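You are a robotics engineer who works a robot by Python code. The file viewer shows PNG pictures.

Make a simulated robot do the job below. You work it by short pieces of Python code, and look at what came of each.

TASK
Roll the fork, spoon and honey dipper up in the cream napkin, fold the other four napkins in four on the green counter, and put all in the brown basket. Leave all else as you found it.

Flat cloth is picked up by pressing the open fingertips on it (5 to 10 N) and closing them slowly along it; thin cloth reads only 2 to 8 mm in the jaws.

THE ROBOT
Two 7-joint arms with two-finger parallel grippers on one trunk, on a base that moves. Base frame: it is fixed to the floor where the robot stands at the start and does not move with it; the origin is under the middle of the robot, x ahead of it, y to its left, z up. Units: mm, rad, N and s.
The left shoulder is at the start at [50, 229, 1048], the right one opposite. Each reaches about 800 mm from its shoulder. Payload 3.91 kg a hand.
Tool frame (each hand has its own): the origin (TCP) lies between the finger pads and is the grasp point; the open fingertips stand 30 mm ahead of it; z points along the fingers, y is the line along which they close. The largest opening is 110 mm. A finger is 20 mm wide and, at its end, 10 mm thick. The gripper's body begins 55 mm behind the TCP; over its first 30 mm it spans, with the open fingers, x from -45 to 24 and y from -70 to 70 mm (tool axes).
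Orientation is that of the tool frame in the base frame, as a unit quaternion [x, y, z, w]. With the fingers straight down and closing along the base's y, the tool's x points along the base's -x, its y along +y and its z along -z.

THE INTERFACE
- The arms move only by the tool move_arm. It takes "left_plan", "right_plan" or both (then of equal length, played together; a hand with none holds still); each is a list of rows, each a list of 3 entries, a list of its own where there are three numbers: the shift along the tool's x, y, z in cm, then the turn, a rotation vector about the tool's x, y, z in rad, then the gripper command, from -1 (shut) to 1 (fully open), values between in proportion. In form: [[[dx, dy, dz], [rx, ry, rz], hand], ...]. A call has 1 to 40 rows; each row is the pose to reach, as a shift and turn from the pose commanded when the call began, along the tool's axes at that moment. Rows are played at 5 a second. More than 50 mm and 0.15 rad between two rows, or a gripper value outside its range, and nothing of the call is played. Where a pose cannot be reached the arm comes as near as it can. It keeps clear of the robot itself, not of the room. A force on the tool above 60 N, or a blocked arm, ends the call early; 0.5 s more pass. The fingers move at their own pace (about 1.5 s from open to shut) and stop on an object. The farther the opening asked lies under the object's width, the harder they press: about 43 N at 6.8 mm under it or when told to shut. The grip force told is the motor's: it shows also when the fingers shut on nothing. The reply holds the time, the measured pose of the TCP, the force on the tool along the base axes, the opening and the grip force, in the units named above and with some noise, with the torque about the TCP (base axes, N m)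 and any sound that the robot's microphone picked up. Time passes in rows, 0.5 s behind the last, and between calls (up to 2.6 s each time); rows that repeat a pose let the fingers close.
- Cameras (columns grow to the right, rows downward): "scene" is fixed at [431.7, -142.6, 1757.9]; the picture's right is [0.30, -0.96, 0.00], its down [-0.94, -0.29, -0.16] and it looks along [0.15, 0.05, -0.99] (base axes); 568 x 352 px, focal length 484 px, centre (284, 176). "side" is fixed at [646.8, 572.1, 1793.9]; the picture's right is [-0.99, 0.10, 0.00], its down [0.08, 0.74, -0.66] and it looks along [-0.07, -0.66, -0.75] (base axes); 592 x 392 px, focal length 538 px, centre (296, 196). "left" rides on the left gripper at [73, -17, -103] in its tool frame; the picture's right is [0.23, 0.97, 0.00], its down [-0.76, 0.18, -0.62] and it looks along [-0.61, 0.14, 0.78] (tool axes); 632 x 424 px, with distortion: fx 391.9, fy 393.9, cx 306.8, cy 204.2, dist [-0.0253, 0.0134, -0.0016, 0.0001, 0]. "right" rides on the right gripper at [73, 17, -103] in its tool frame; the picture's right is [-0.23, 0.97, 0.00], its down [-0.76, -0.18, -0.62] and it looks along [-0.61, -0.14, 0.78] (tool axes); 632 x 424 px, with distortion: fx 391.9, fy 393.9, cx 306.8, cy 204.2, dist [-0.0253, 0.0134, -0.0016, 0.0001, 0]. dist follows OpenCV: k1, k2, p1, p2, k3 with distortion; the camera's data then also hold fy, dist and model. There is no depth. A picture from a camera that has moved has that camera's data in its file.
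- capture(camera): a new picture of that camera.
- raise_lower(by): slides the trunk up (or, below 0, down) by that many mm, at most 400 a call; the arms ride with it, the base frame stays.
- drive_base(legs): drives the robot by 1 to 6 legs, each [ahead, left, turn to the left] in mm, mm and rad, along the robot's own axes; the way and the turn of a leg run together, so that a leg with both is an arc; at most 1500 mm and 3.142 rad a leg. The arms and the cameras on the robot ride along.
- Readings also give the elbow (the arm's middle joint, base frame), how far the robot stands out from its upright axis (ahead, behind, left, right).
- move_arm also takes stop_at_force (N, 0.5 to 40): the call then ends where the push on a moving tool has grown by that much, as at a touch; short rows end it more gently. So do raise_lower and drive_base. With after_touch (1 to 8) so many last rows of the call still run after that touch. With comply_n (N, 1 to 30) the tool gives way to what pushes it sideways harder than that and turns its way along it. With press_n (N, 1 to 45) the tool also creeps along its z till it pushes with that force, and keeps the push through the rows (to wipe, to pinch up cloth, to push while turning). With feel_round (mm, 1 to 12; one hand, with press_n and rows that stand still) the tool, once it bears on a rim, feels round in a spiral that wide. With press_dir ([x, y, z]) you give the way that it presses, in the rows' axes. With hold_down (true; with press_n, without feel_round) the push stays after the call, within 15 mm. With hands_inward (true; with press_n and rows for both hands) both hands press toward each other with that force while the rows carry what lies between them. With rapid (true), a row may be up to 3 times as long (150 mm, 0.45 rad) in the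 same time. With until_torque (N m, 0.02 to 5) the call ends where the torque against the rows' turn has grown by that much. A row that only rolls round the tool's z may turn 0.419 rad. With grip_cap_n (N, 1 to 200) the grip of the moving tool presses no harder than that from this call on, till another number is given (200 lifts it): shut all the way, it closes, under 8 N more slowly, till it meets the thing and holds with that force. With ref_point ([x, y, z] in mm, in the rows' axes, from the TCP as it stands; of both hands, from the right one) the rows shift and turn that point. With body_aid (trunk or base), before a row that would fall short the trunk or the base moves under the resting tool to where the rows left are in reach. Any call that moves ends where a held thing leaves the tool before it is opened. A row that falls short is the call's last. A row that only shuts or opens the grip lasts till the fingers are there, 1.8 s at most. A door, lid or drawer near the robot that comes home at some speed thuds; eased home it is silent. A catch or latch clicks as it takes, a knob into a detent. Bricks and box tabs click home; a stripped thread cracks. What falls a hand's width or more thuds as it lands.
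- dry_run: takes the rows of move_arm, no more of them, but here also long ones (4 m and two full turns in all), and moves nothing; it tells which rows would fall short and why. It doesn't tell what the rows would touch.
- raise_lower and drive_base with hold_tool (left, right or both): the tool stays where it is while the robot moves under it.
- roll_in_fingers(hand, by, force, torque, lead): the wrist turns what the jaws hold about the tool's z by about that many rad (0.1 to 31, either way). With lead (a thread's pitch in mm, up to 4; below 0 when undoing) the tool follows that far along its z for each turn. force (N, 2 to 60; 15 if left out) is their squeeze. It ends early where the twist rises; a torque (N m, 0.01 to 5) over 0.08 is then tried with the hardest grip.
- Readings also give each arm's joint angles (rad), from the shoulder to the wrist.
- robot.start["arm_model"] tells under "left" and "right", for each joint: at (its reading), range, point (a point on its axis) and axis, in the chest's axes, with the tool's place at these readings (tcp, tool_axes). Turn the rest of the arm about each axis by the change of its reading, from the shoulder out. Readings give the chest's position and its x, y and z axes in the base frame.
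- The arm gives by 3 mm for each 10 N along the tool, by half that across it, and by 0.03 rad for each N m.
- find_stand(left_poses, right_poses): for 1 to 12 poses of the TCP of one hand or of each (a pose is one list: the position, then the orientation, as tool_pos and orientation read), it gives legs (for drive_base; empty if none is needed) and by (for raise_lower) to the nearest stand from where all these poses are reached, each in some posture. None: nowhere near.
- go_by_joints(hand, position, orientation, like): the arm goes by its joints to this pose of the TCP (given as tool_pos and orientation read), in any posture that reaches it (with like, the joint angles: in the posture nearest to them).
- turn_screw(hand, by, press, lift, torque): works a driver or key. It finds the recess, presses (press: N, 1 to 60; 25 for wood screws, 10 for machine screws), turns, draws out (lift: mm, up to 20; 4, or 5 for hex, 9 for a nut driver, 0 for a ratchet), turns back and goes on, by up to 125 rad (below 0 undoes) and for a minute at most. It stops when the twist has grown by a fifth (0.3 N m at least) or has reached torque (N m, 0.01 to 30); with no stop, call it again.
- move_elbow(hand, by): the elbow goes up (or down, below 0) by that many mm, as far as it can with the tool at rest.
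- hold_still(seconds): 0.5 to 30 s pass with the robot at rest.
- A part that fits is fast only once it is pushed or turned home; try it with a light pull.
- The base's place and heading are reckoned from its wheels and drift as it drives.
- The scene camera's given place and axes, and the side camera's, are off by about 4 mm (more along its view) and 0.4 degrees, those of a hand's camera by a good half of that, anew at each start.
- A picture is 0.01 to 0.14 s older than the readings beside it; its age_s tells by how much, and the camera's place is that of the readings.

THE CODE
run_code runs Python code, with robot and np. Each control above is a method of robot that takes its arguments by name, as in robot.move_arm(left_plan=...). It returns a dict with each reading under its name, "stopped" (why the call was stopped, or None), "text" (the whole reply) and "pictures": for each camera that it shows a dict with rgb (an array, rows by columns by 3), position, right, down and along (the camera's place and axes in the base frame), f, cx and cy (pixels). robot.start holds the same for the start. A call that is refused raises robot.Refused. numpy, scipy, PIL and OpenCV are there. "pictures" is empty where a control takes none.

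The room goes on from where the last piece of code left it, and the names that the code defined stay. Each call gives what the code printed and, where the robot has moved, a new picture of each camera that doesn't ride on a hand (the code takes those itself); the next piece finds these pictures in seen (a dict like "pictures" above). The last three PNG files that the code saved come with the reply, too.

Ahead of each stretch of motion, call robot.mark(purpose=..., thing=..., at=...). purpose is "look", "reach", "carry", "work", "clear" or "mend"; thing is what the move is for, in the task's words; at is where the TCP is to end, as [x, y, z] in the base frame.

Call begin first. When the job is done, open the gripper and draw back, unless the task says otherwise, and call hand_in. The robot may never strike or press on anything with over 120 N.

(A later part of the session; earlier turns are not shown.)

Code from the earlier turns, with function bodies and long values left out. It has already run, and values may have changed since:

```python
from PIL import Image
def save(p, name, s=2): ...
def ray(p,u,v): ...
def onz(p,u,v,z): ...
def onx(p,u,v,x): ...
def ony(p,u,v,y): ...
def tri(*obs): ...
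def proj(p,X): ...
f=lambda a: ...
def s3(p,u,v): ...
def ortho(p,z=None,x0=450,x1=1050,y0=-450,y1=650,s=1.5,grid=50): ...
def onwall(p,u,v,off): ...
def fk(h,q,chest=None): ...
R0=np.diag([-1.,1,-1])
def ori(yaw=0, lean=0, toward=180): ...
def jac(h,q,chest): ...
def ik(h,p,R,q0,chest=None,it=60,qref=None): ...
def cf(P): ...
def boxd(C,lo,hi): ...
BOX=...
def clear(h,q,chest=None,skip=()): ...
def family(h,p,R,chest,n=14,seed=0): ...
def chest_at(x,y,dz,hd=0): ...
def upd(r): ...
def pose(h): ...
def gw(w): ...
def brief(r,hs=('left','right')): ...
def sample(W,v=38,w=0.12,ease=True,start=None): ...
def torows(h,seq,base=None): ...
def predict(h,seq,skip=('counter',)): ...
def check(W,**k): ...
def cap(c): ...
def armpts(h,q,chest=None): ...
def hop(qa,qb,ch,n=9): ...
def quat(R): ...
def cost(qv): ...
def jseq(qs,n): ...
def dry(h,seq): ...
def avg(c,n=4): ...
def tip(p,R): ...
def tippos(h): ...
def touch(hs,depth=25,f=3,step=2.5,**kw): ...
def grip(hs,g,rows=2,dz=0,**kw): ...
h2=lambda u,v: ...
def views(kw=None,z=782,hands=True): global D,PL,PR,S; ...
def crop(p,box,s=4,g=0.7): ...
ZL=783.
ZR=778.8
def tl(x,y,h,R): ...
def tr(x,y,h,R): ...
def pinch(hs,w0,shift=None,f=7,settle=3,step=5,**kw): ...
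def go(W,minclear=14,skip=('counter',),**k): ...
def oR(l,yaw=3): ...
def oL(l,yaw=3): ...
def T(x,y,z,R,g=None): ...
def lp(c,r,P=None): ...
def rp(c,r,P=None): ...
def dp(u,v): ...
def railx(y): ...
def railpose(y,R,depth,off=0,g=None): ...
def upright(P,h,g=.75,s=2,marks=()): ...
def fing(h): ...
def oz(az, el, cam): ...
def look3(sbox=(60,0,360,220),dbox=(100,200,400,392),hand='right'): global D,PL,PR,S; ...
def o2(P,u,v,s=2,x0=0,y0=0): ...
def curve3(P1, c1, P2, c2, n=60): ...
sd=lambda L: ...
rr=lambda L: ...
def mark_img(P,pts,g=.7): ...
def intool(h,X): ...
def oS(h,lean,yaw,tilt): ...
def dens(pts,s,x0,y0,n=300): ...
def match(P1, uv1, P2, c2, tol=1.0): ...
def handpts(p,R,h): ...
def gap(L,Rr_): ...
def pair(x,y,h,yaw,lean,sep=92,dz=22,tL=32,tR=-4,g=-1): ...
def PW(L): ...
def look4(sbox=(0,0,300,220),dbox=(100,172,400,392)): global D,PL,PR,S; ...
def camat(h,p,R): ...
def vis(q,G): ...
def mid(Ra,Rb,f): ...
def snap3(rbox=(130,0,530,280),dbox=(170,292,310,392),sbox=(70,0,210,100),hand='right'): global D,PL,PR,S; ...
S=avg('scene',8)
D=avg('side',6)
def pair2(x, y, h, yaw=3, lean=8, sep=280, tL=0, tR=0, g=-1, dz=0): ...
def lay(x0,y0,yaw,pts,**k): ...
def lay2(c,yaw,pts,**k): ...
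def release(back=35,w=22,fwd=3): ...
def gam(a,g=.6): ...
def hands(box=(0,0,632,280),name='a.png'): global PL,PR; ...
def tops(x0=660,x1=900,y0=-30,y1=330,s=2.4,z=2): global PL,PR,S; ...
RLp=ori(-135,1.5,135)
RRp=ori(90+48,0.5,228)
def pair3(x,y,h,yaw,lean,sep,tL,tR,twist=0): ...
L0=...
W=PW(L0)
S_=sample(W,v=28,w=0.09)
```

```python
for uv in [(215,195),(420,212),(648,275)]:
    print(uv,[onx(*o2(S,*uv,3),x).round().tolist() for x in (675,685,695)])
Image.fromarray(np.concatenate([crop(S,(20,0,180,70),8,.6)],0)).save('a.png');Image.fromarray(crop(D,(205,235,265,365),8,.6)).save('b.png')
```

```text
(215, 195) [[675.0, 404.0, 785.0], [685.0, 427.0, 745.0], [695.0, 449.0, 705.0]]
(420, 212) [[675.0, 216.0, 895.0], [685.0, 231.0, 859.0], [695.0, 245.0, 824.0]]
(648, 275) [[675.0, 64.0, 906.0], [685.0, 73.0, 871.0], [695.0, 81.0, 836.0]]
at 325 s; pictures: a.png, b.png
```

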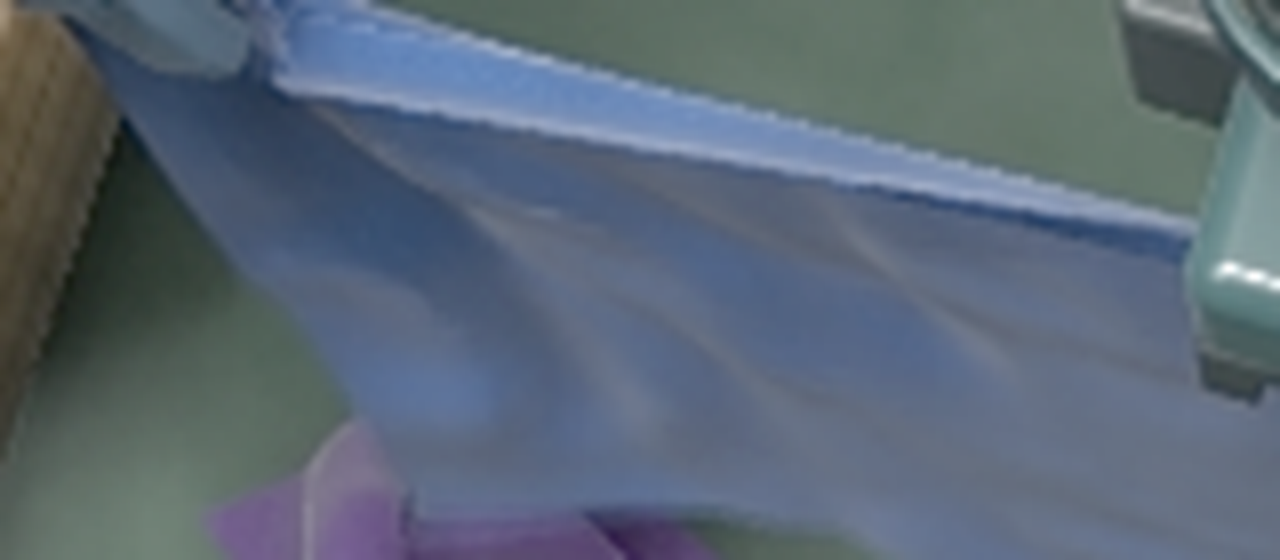

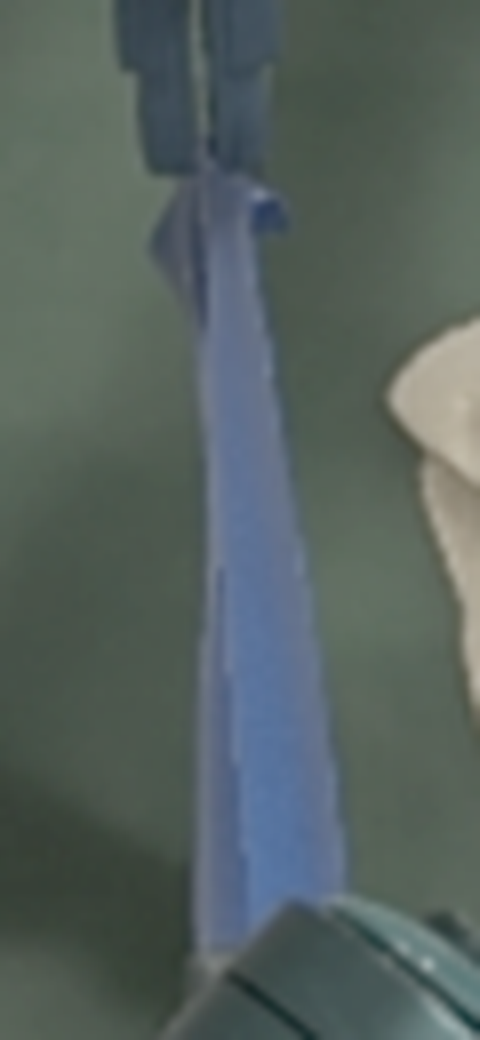

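```python
def lay3(c,yaw,pts,sep,tL,tR):
    a=np.radians(yaw);u=np.array([np.cos(a),np.sin(a)]);e=np.array([-u[1],u[0]])
    return [pair3(*(np.array(c)+u*s+e*t),h,yaw,l,sep,tL,tR) for s,t,h,l in pts]
L1=lay3((698,160),3,[(0,0,262,3),(25,0,238,4),(62,0,207,6),(106,0,162,10),(146,0,119,14),(166,0,96,16)],235,20,8)
S_=sample(PW(L1),v=20,w=0.06);print(predict('right',S_['right']),predict('left',S_['left']))
robot.mark(purpose='work',thing='blue napkin',at=L1[-1][1][0].tolist())
go(PW(L1),v=20,w=0.06);
views(dict(x0=620,x1=940,y0=-60,y1=380,s=2,grid=25))
```

```text
{'clear': (19, 'back', 'hand', 15), 'ikerr': np.float64(0.0), 'lim': np.float64(0.46), 'q': [1.42, 0.28, -1.67, 1.03, 1.42, -1.08, -0.81], 'el': [591.0, -179.0, 1142.0]} {'clear': (15, 'back', 'hand', 15), 'ikerr': np.float64(0.0), 'lim': np.float64(0.68), 'q': [1.51, 0.55, -1.85, 1.14, 1.83, -0.85, -1.11], 'el': [542.0, 491.0, 1166.0]}
t 328.4 stopped None
  left [848.1 297.3 905.9] z [ 0.27 -0.33 -0.9 ] F [-0.7, -5.9, 0.8] open 2.2 gf 42.4 el [ 541.  492. 1165.] q [ 1.5   0.56 -1.84  1.14  1.83 -0.86 -1.12] (15, 'back', 'hand')
  right [860.6  47.9 903.7] z [ 0.26  0.16 -0.95] F [-0.1, 7.4, 0.5] open 2.2 gf 7.0 el [ 591. -179. 1139.] q [ 1.41  0.28 -1.64  1.03  1.42 -1.1  -0.83] (19, 'back', 'hand')
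  * left joints allow a turn about the tool's z of [1.92, -4.363]
  * right joints allow a turn about the tool's z of [3.84, -2.094]
at 328 s; pictures: scene, side, a.png, b.png
```

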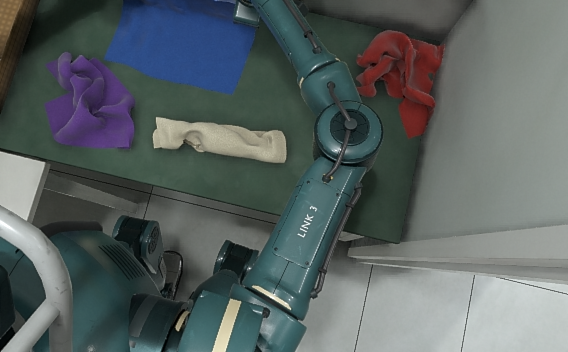

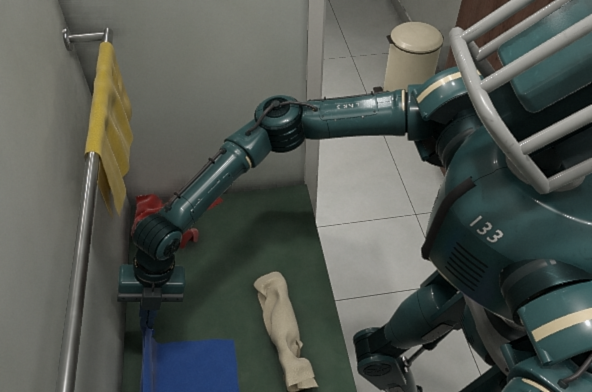

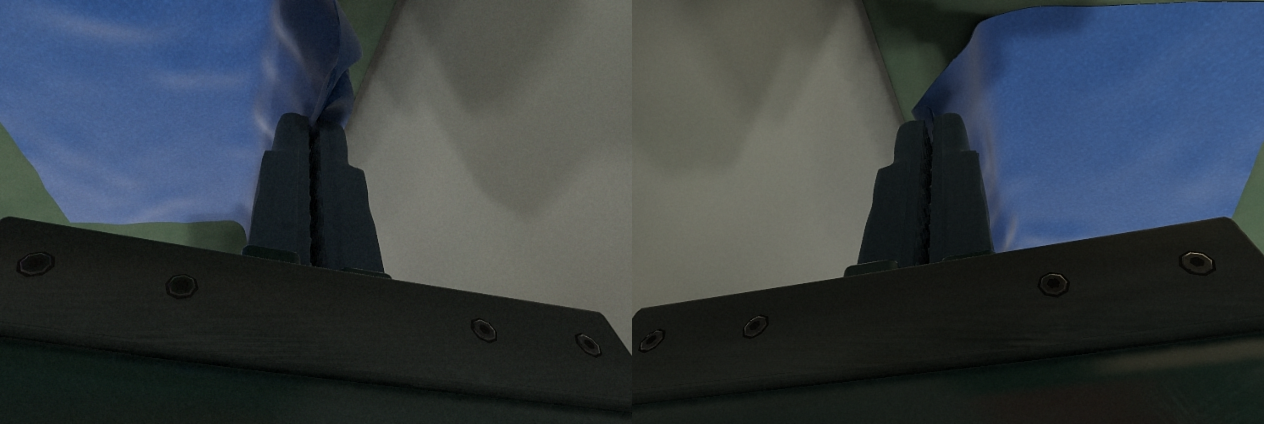

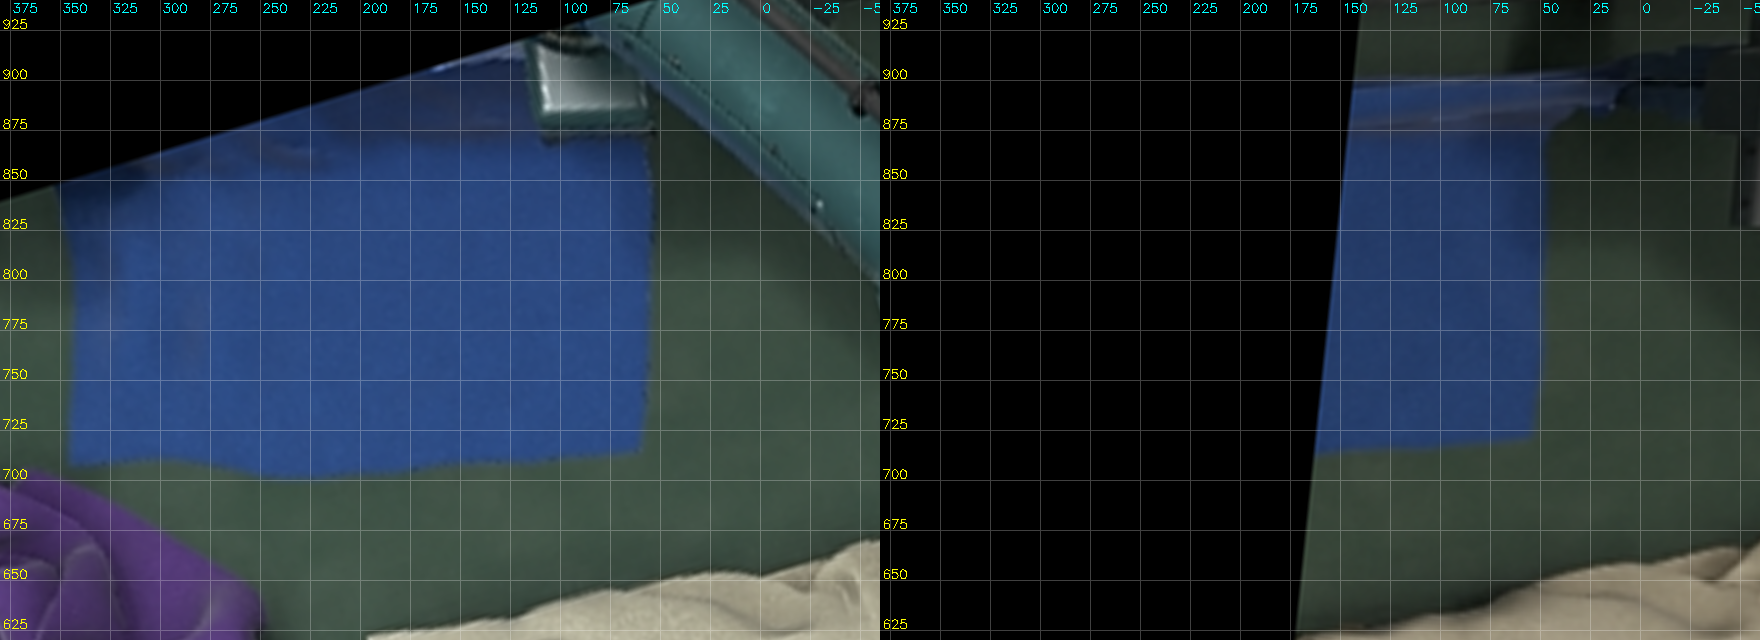

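```python
L2=lay3((710,165),2,[(125,0,92,12),(92,0,75,7),(66,0,47,3),(52,0,10,0)],229,20,8)
robot.mark(purpose='work',thing='blue napkin',at=L2[-1][1][0].tolist())
go(PW(L2),v=20,w=0.06,skip=('counter','roll'));
views(dict(x0=620,x1=940,y0=-60,y1=380,s=2,grid=25));hands()
```

```text
t 330.6 stopped None
  left [758.1 292.4 821.7] z [ 0.02 -0.34 -0.94] F [0.0, -4.0, 1.5] open 2.2 gf 43.0 el [ 527.  506. 1131.] q [ 1.38  0.61 -1.88  1.26  1.88 -0.91 -1.05] (91, 'back', 'hand')
  right [767.6  45.7 817.9] z [-0.    0.13 -0.99] F [0.0, 4.8, 1.2] open 2.2 gf 6.6 el [ 579. -194. 1099.] q [ 1.28  0.33 -1.7   1.17  1.48 -1.16 -0.72] (57, 'roll', 'hand')
  * left joints allow a turn about the tool's z of [1.92, -4.363]
  * right joints allow a turn about the tool's z of [3.665, -2.269]
at 331 s; pictures: scene, side, b.png, a.png
```

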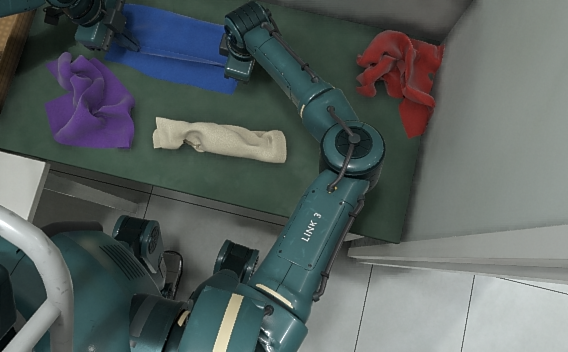

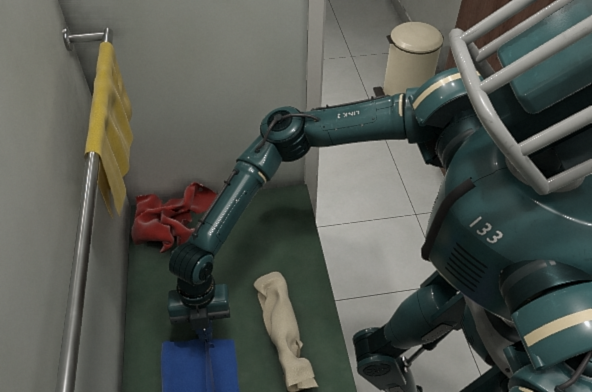

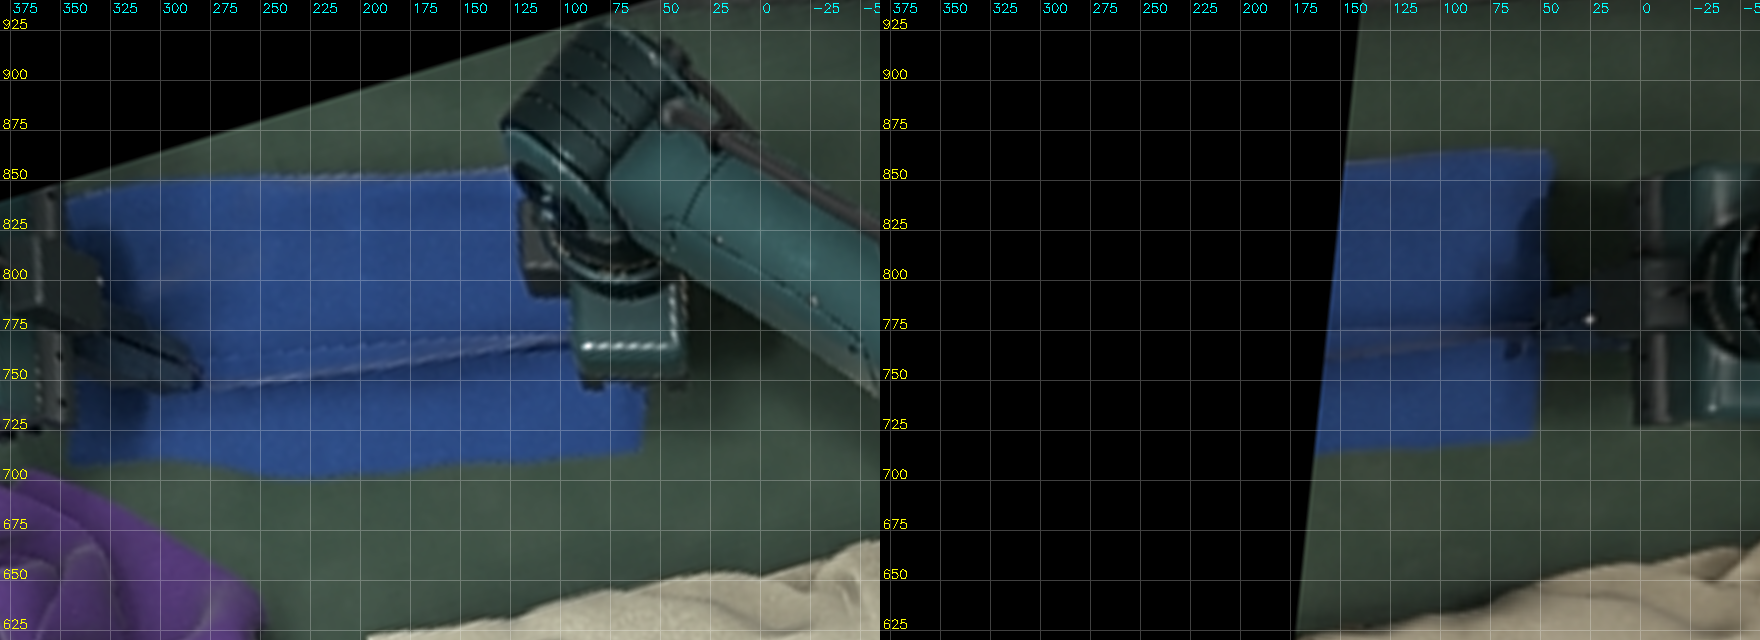

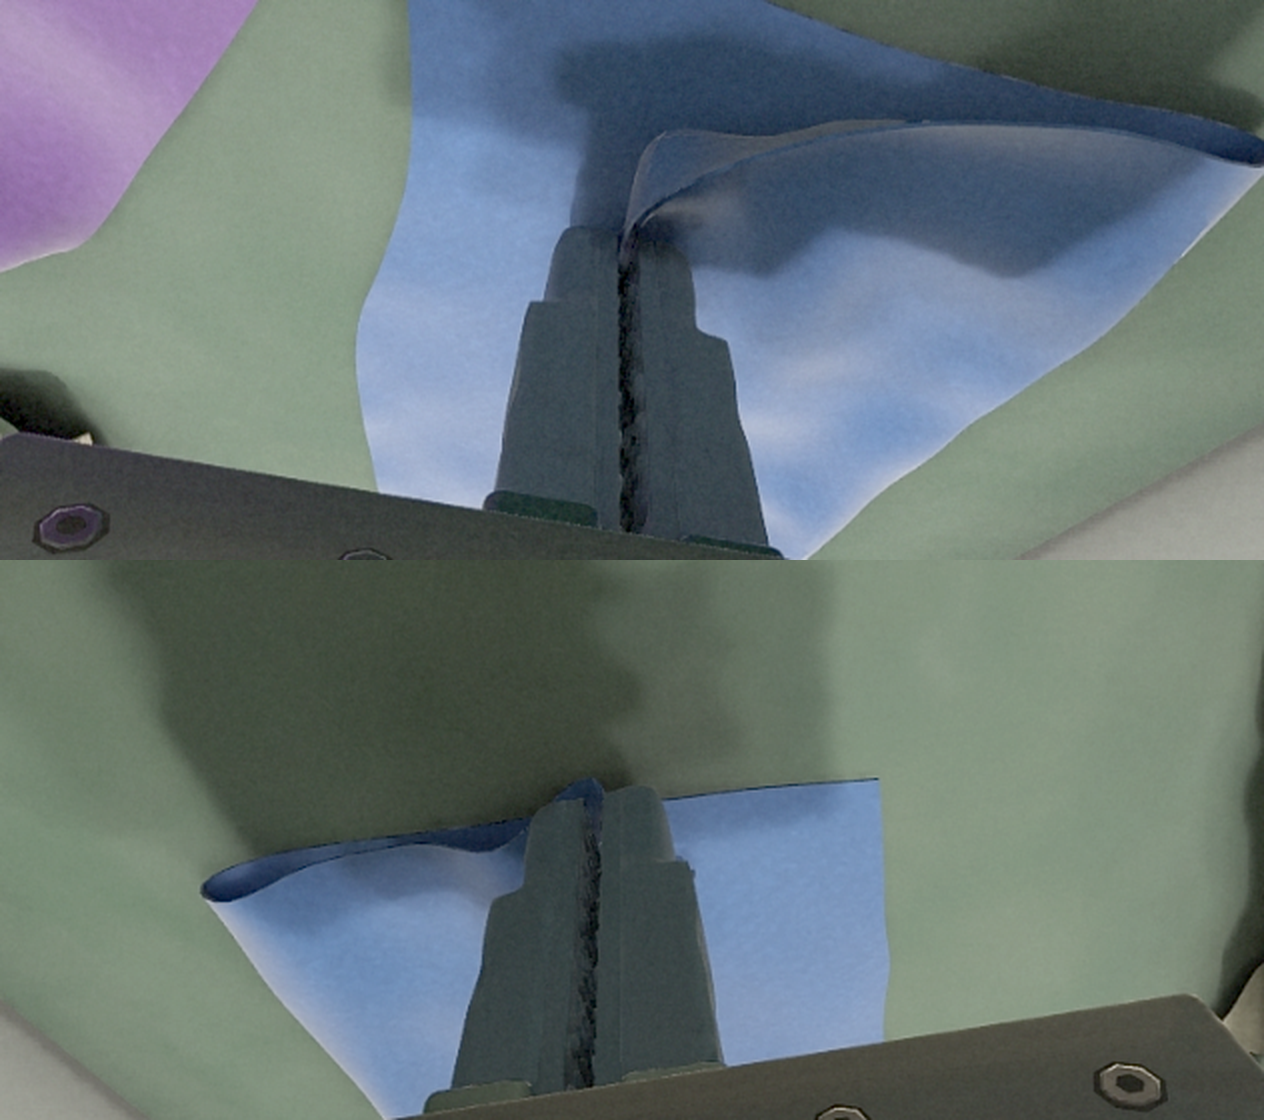

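```python
pl,Rl=pose('left');pr_,Rr=pose('right')
robot.mark(purpose='clear',thing='blue napkin',at=(pr_+[0,0,70]).tolist())
W={'left':[(pl+[-6,0,2],Rl,gw(44)),(pl+[-14,8,30],Rl,gw(48)),(pl+[-10,25,75],oS('left',0,-10,10),gw(48))],'right':[(pr_+[-6,0,2],Rr,gw(44)),(pr_+[-14,-3,30],Rr,gw(48)),(pr_+[-20,0,75],oS('right',0,-10,8),gw(48))]}
go(W,v=[4,15,30],skip=('counter','roll'));
tops(y0=20,y1=380);hands(name='c.png')
```

```text
t 332.7 stopped None
  left [748.5 318.7 895.4] z [-0.04 -0.16 -0.99] F [-0.1, 0.0, 0.2] open 46.8 gf 0.0 el [ 527.  515. 1185.] q [ 1.59  0.64 -1.94  1.39  1.82 -1.15 -1.12] (91, 'back', 'hand')
  right [747.   44.1 891.5] z [ 0.03  0.13 -0.99] F [0.2, 0.5, 1.0] open 46.8 gf 0.2 el [ 579. -226. 1140.] q [ 1.41  0.44 -1.68  1.44  1.49 -1.25 -0.35] (71, 'part', 'upper')
  * left joints allow a turn about the tool's z of [1.92, -4.363]
  * right joints allow a turn about the tool's z of [3.316, -2.618]
at 333 s; pictures: scene, side, a.png, b.png, c.png
```

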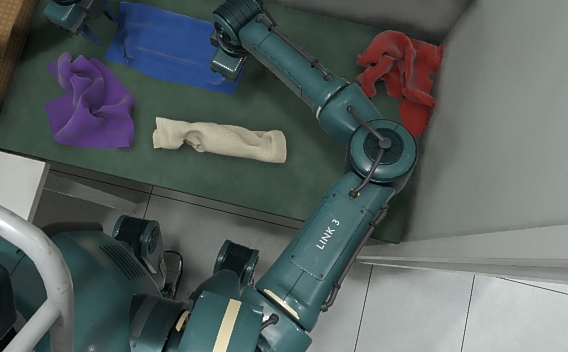

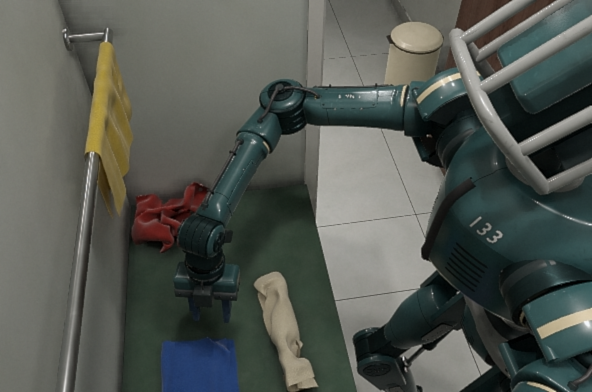

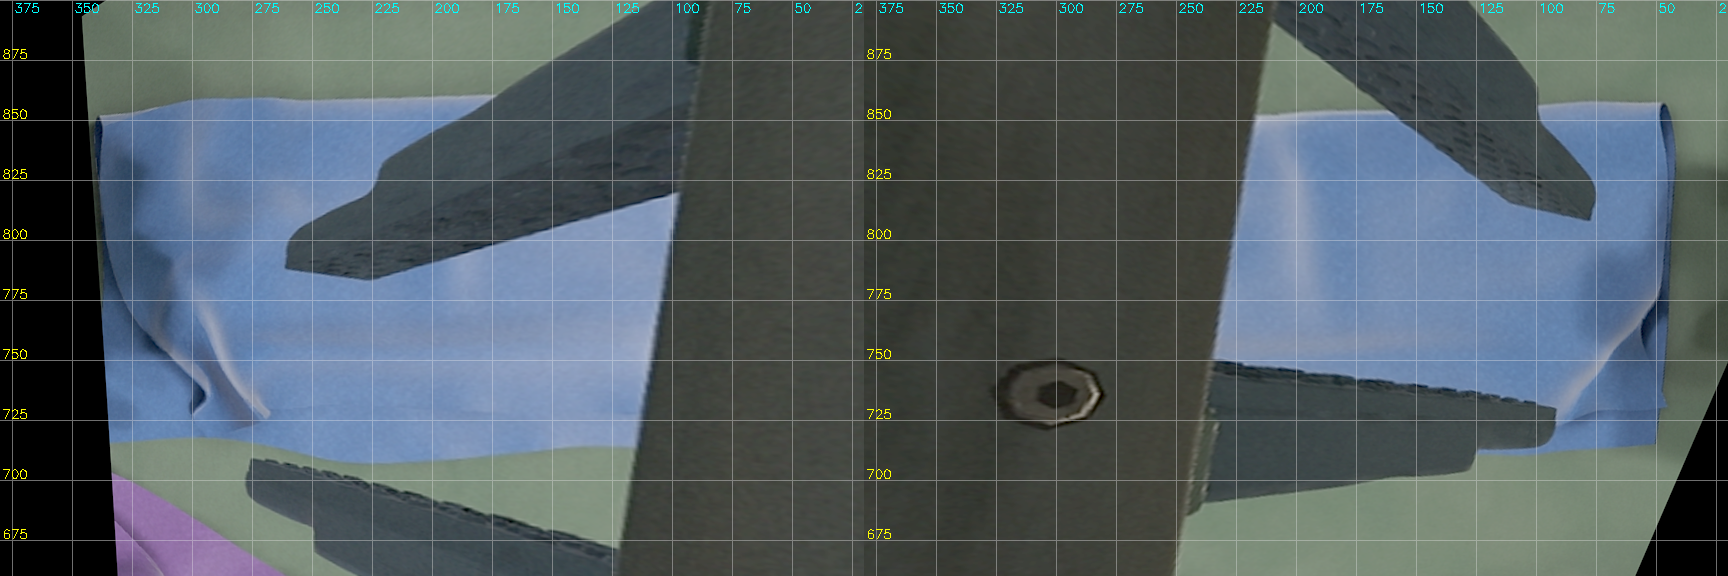

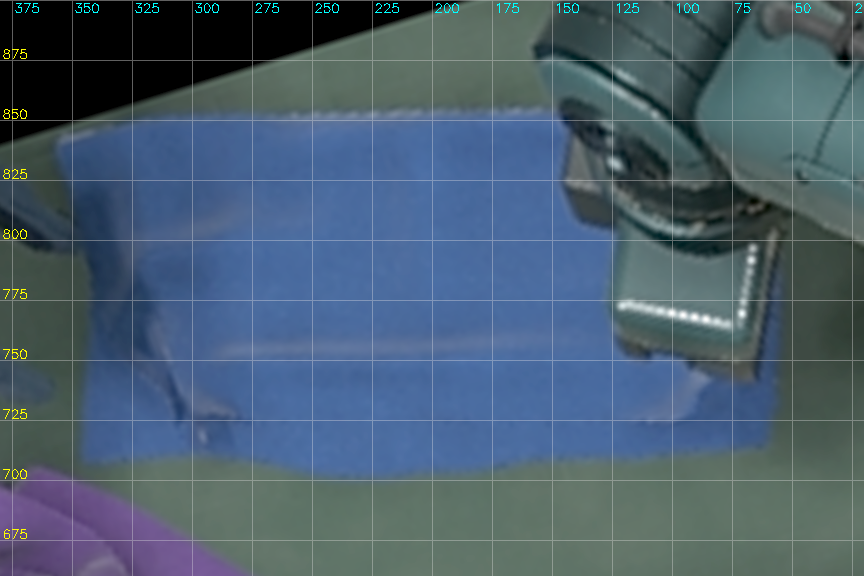

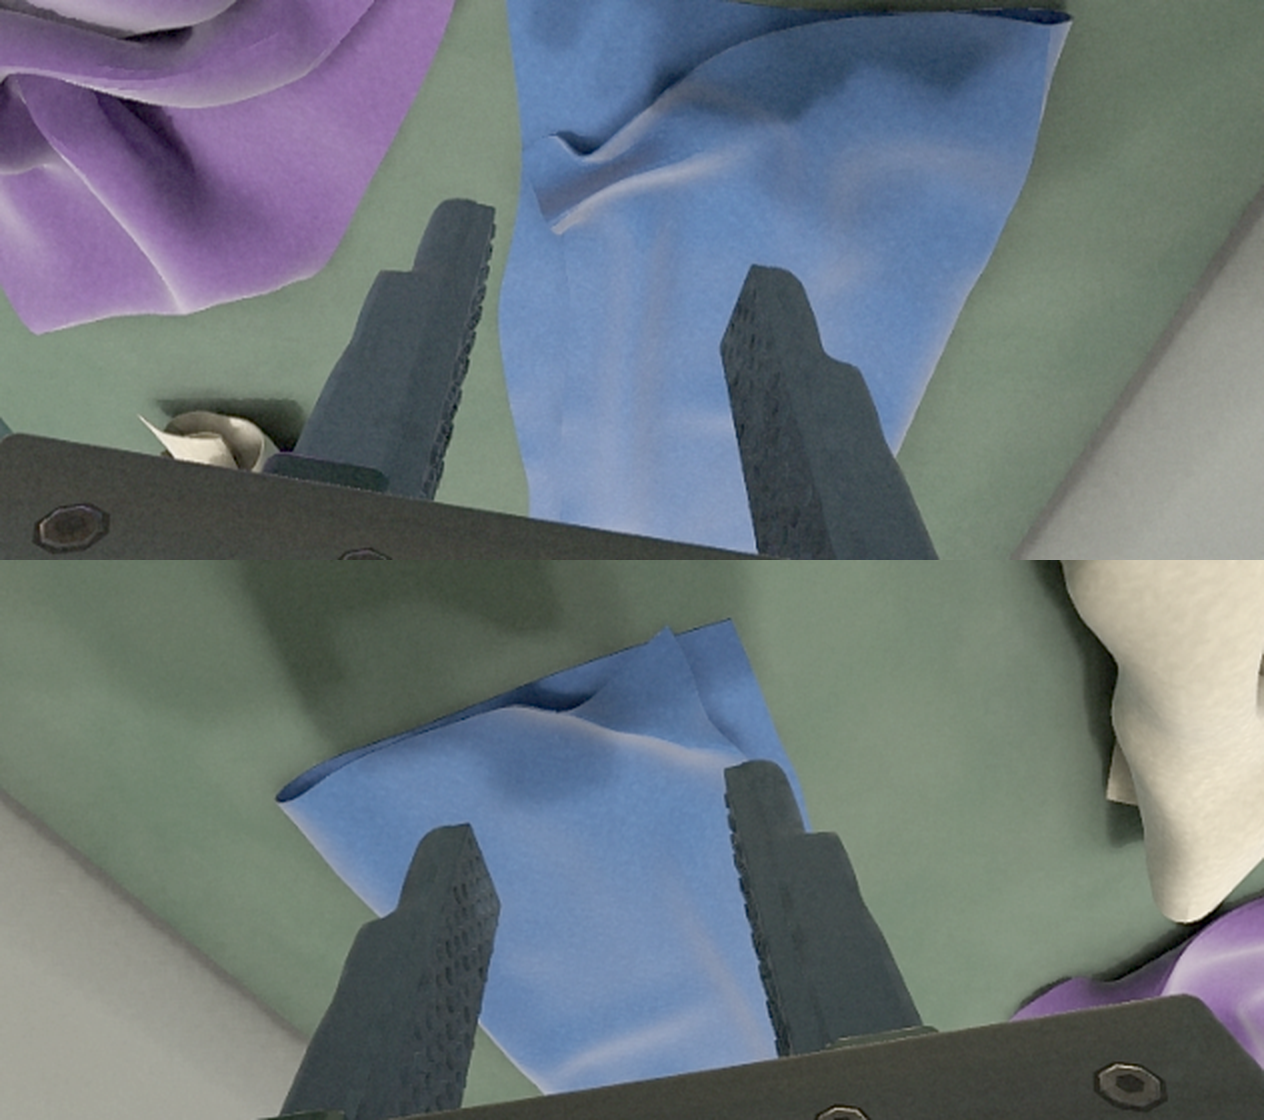

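```python
RLm=oS('left',0,-88,-15);RRm=oS('right',0,-86,16)
W={'left':[T(815,255,ZL+70,mid(pose('left')[1],RLm,.55),gw(48)),T(846,196,ZL+35,RLm,gw(48))],'right':[T(728,120,ZR+70,mid(pose('right')[1],RRm,.55),gw(48)),T(721,192,ZR+35,RRm,gw(48))]}
S_=sample(W);print(predict('right',S_['right']),predict('left',S_['left']),min(gap(x,y) for x,y in zip(S_['left'],S_['right'])))
robot.mark(purpose='reach',thing='blue napkin',at=tip([721,192,ZR],RRm).tolist())
go(W,skip=('counter','roll'));
tops(y0=20,y1=380)
```

```text
{'clear': (72, 'part', 'upper', 0), 'ikerr': np.float64(0.0), 'lim': np.float64(0.41), 'q': [1.28, 0.01, -1.72, 1.3, 1.04, -1.29, 1.37], 'el': [585.0, -95.0, 1094.0]} {'clear': (17, 'back', 'hand', 9), 'ikerr': np.float64(0.1), 'lim': np.float64(0.55), 'q': [1.47, 0.15, -2.0, 0.98, 1.51, -0.98, -2.21], 'el': [580.0, 374.0, 1149.0]} 31.1
t 335.9 stopped None
  left [838.9 195.8 847.6] z [ 0.26  0.01 -0.97] F [-0.7, 0.1, 0.3] open 46.8 gf 0.1 el [ 580.  374. 1150.] q [ 1.47  0.15 -2.    0.98  1.51 -0.98 -2.21] (20, 'back', 'hand')
  right [712.4 191.3 842.4] z [ 0.27  0.02 -0.96] F [0.2, 1.0, 0.7] open 46.8 gf 0.0 el [ 584.  -94. 1094.] q [ 1.27  0.   -1.71  1.29  1.04 -1.29  1.36] (78, 'roll', 'hand')
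  * left joints allow a turn about the tool's z of [0.698, -5.236]
  * right joints allow a turn about the tool's z of [2.269, -2.793]
at 336 s; pictures: scene, side, a.png, b.png
```

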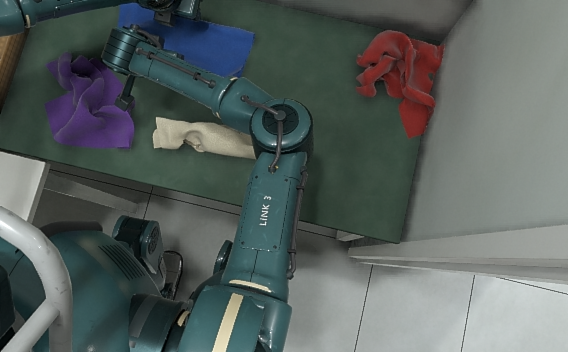

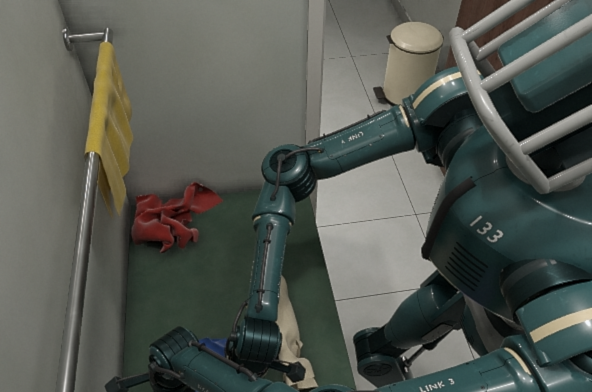

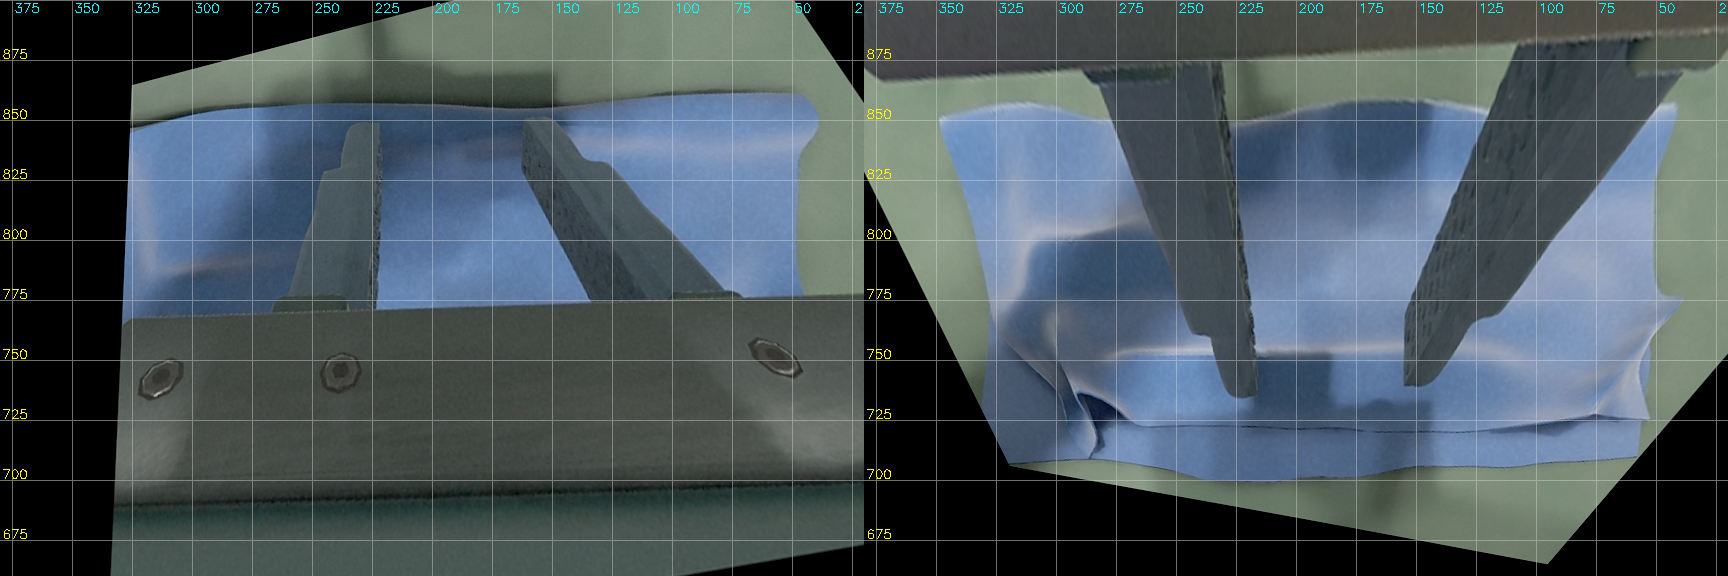

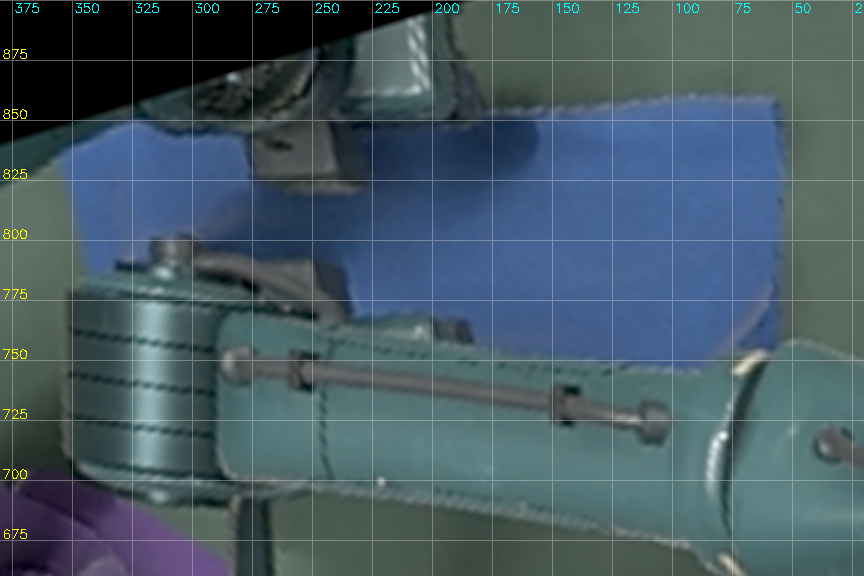

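```python
RRm=oS('right',0,-87,16)
go({'left':[T(844,195,ZL+9,RLm,gw(48))],'right':[T(715,194,ZR+6,RRm,gw(48))]},v=16,skip=('counter','roll'),minclear=10);
robot.mark(purpose='work',thing='blue napkin',at=pose('right')[0].tolist())
pinch(['left','right'],48,shift=[-2.5,0,0],step=4,settle=3)
hands()
```

```text
t 336.9 stopped None
  left [836.  195.4 820.6] z [ 0.26  0.01 -0.97] F [-0.7, 0.2, 0.5] open 47.1 gf 0.0 el [ 577.  367. 1132.] q [ 1.41  0.13 -2.    0.93  1.48 -0.95 -2.22] (23, 'back', 'hand')
  right [707.  194.4 814. ] z [ 0.28  0.02 -0.96] F [0.3, 0.9, 0.6] open 46.8 gf 0.1 el [ 577.  -88. 1078.] q [ 1.21 -0.02 -1.74  1.25  0.99 -1.25  1.39] (48, 'roll', 'hand')
  * left joints allow a turn about the tool's z of [0.698, -5.236]
  * right joints allow a turn about the tool's z of [2.269, -2.967]
t 346.7 stopped None
  left [835.8 193.  816.5] z [ 0.27  0.   -0.96] F [-1.4, -1.4, 6.5] open 1.9 gf 43.4 el [ 577.  366. 1128.] q [ 1.4   0.13 -1.99  0.92  1.47 -0.94 -2.22] (24, 'back', 'hand')
  right [707.7 194.6 809.4] z [ 0.28  0.02 -0.96] F [1.3, 0.7, 7.7] open 3.1 gf 8.3 el [ 576.  -86. 1074.] q [ 1.2  -0.02 -1.74  1.23  0.97 -1.25  1.39] (44, 'roll', 'hand')
  * left_mean force [-1.24, -1.36, 6.49]
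  * right_mean force [1.36, 0.63, 7.76]
  * left joints allow a turn about the tool's z of [0.698, -5.236]
  * right joints allow a turn about the tool's z of [2.269, -2.967]
  tips [array([843.8, 193. , 787.6]), array([716.2, 195.1, 780.6])]
at 347 s; pictures: scene, side, a.png
```

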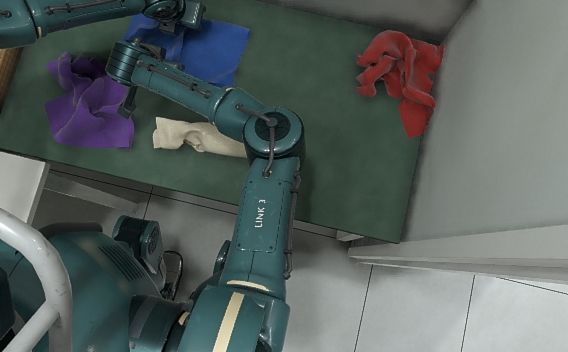

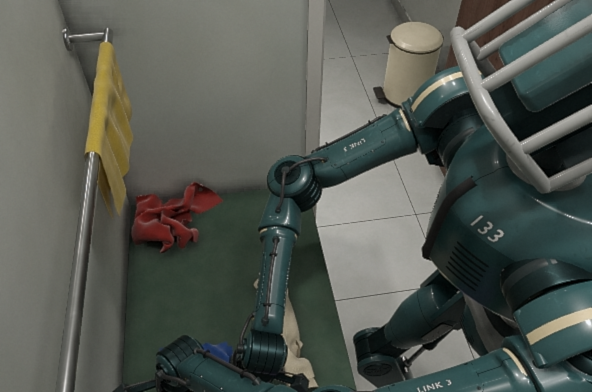

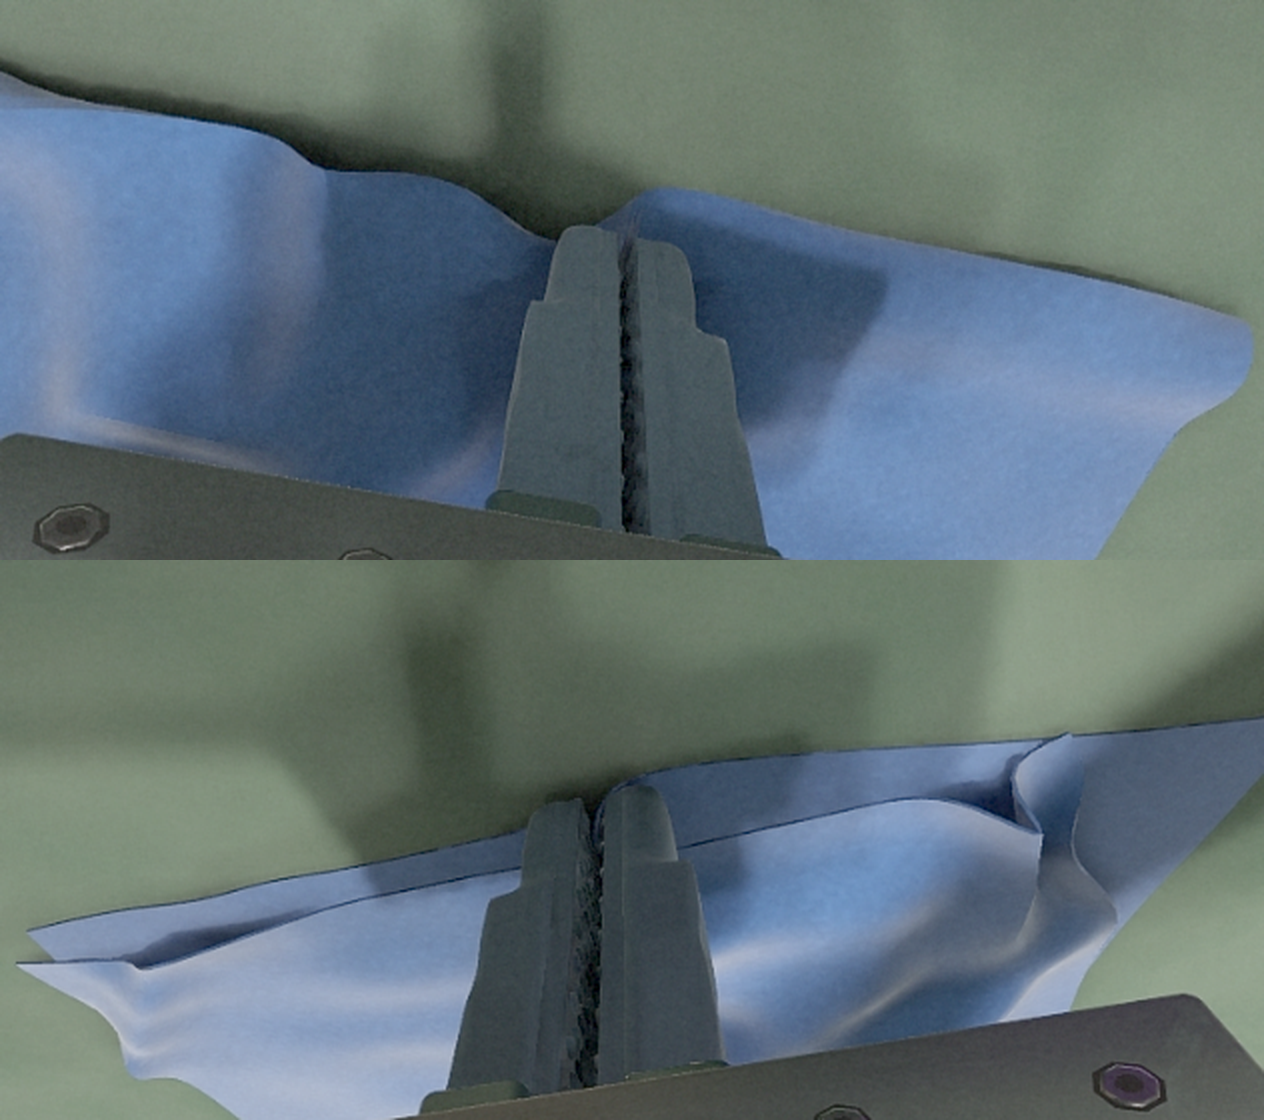

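```python
import inspect
print(BOX)
look4((0,0,568,352),(0,0,592,392))
Image.fromarray(gam(ortho(S,782,x0=470,x1=980,y0=-380,y1=620,s=1.4,grid=50),.7)).save('c.png')
```

```text
{'part': ([490, -520, 0], [1200, -384, 2500]), 'frame': ([462, -530, 0], [520, -384, 2500]), 'back': ([935, -600, 0], [1200, 1500, 2500]), 'counter': ([498, -384, 750], [935, 1200, 783]), 'white': ([-400, 345, 0], [490, 1200, 790]), 'rail': ([852, -340, 1275], [935, 420, 1300]), 'basket': ([540, 480, 780], [930, 800, 880]), 'roll': ([595, -125, 780], [700, 160, 812])}
at 347 s; pictures: b.png, c.png
```

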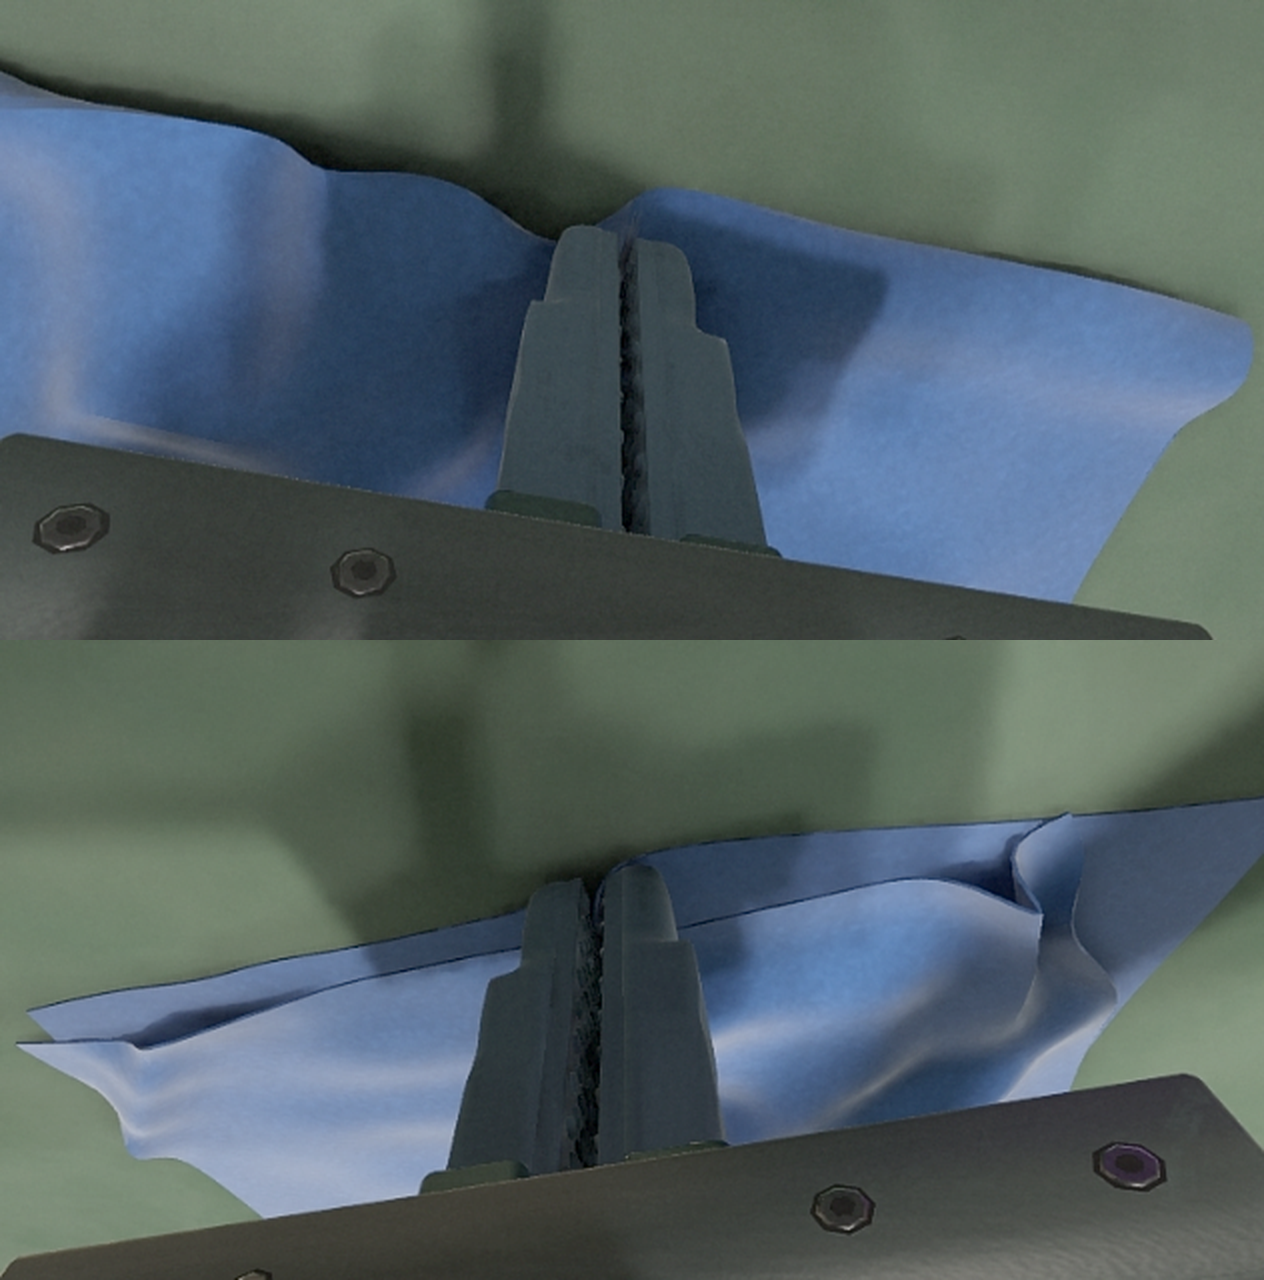

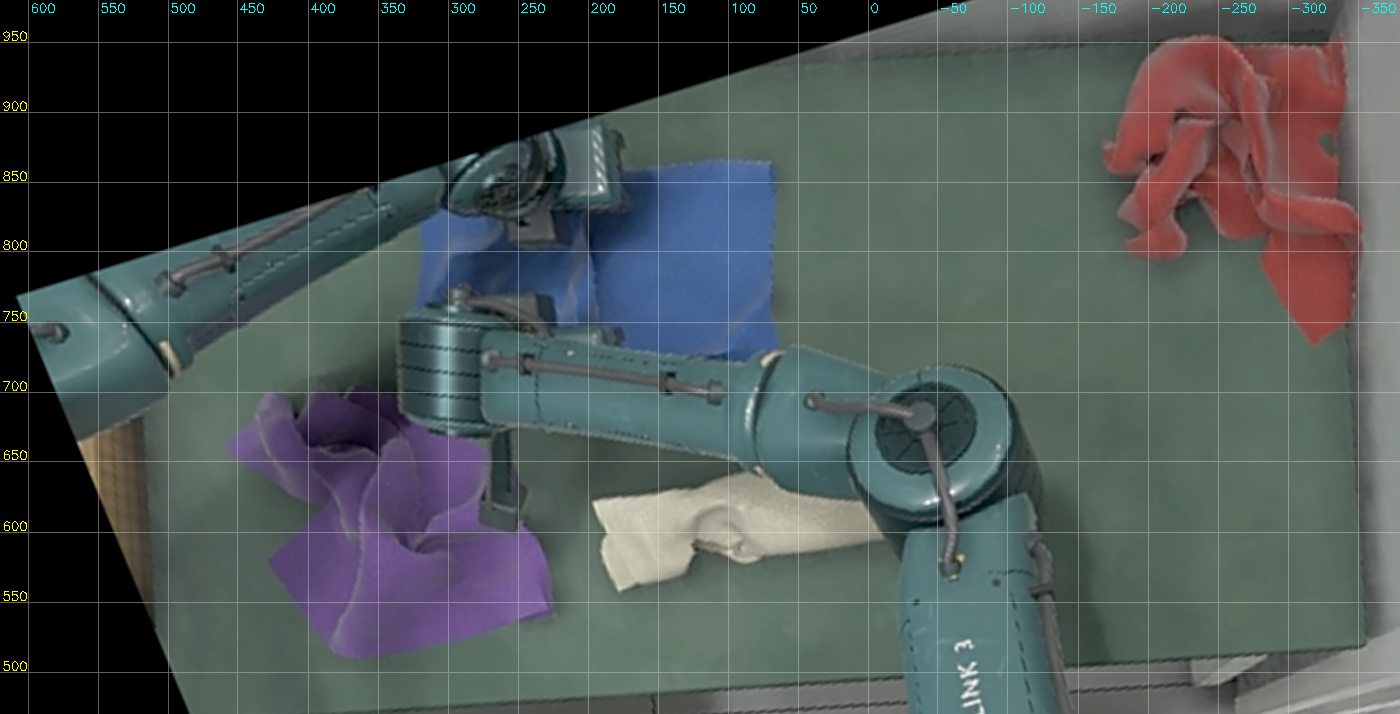

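View a.png

```text
The path a.png is not an absolute path, it should start with `/`. Maybe you meant /a.png?
```

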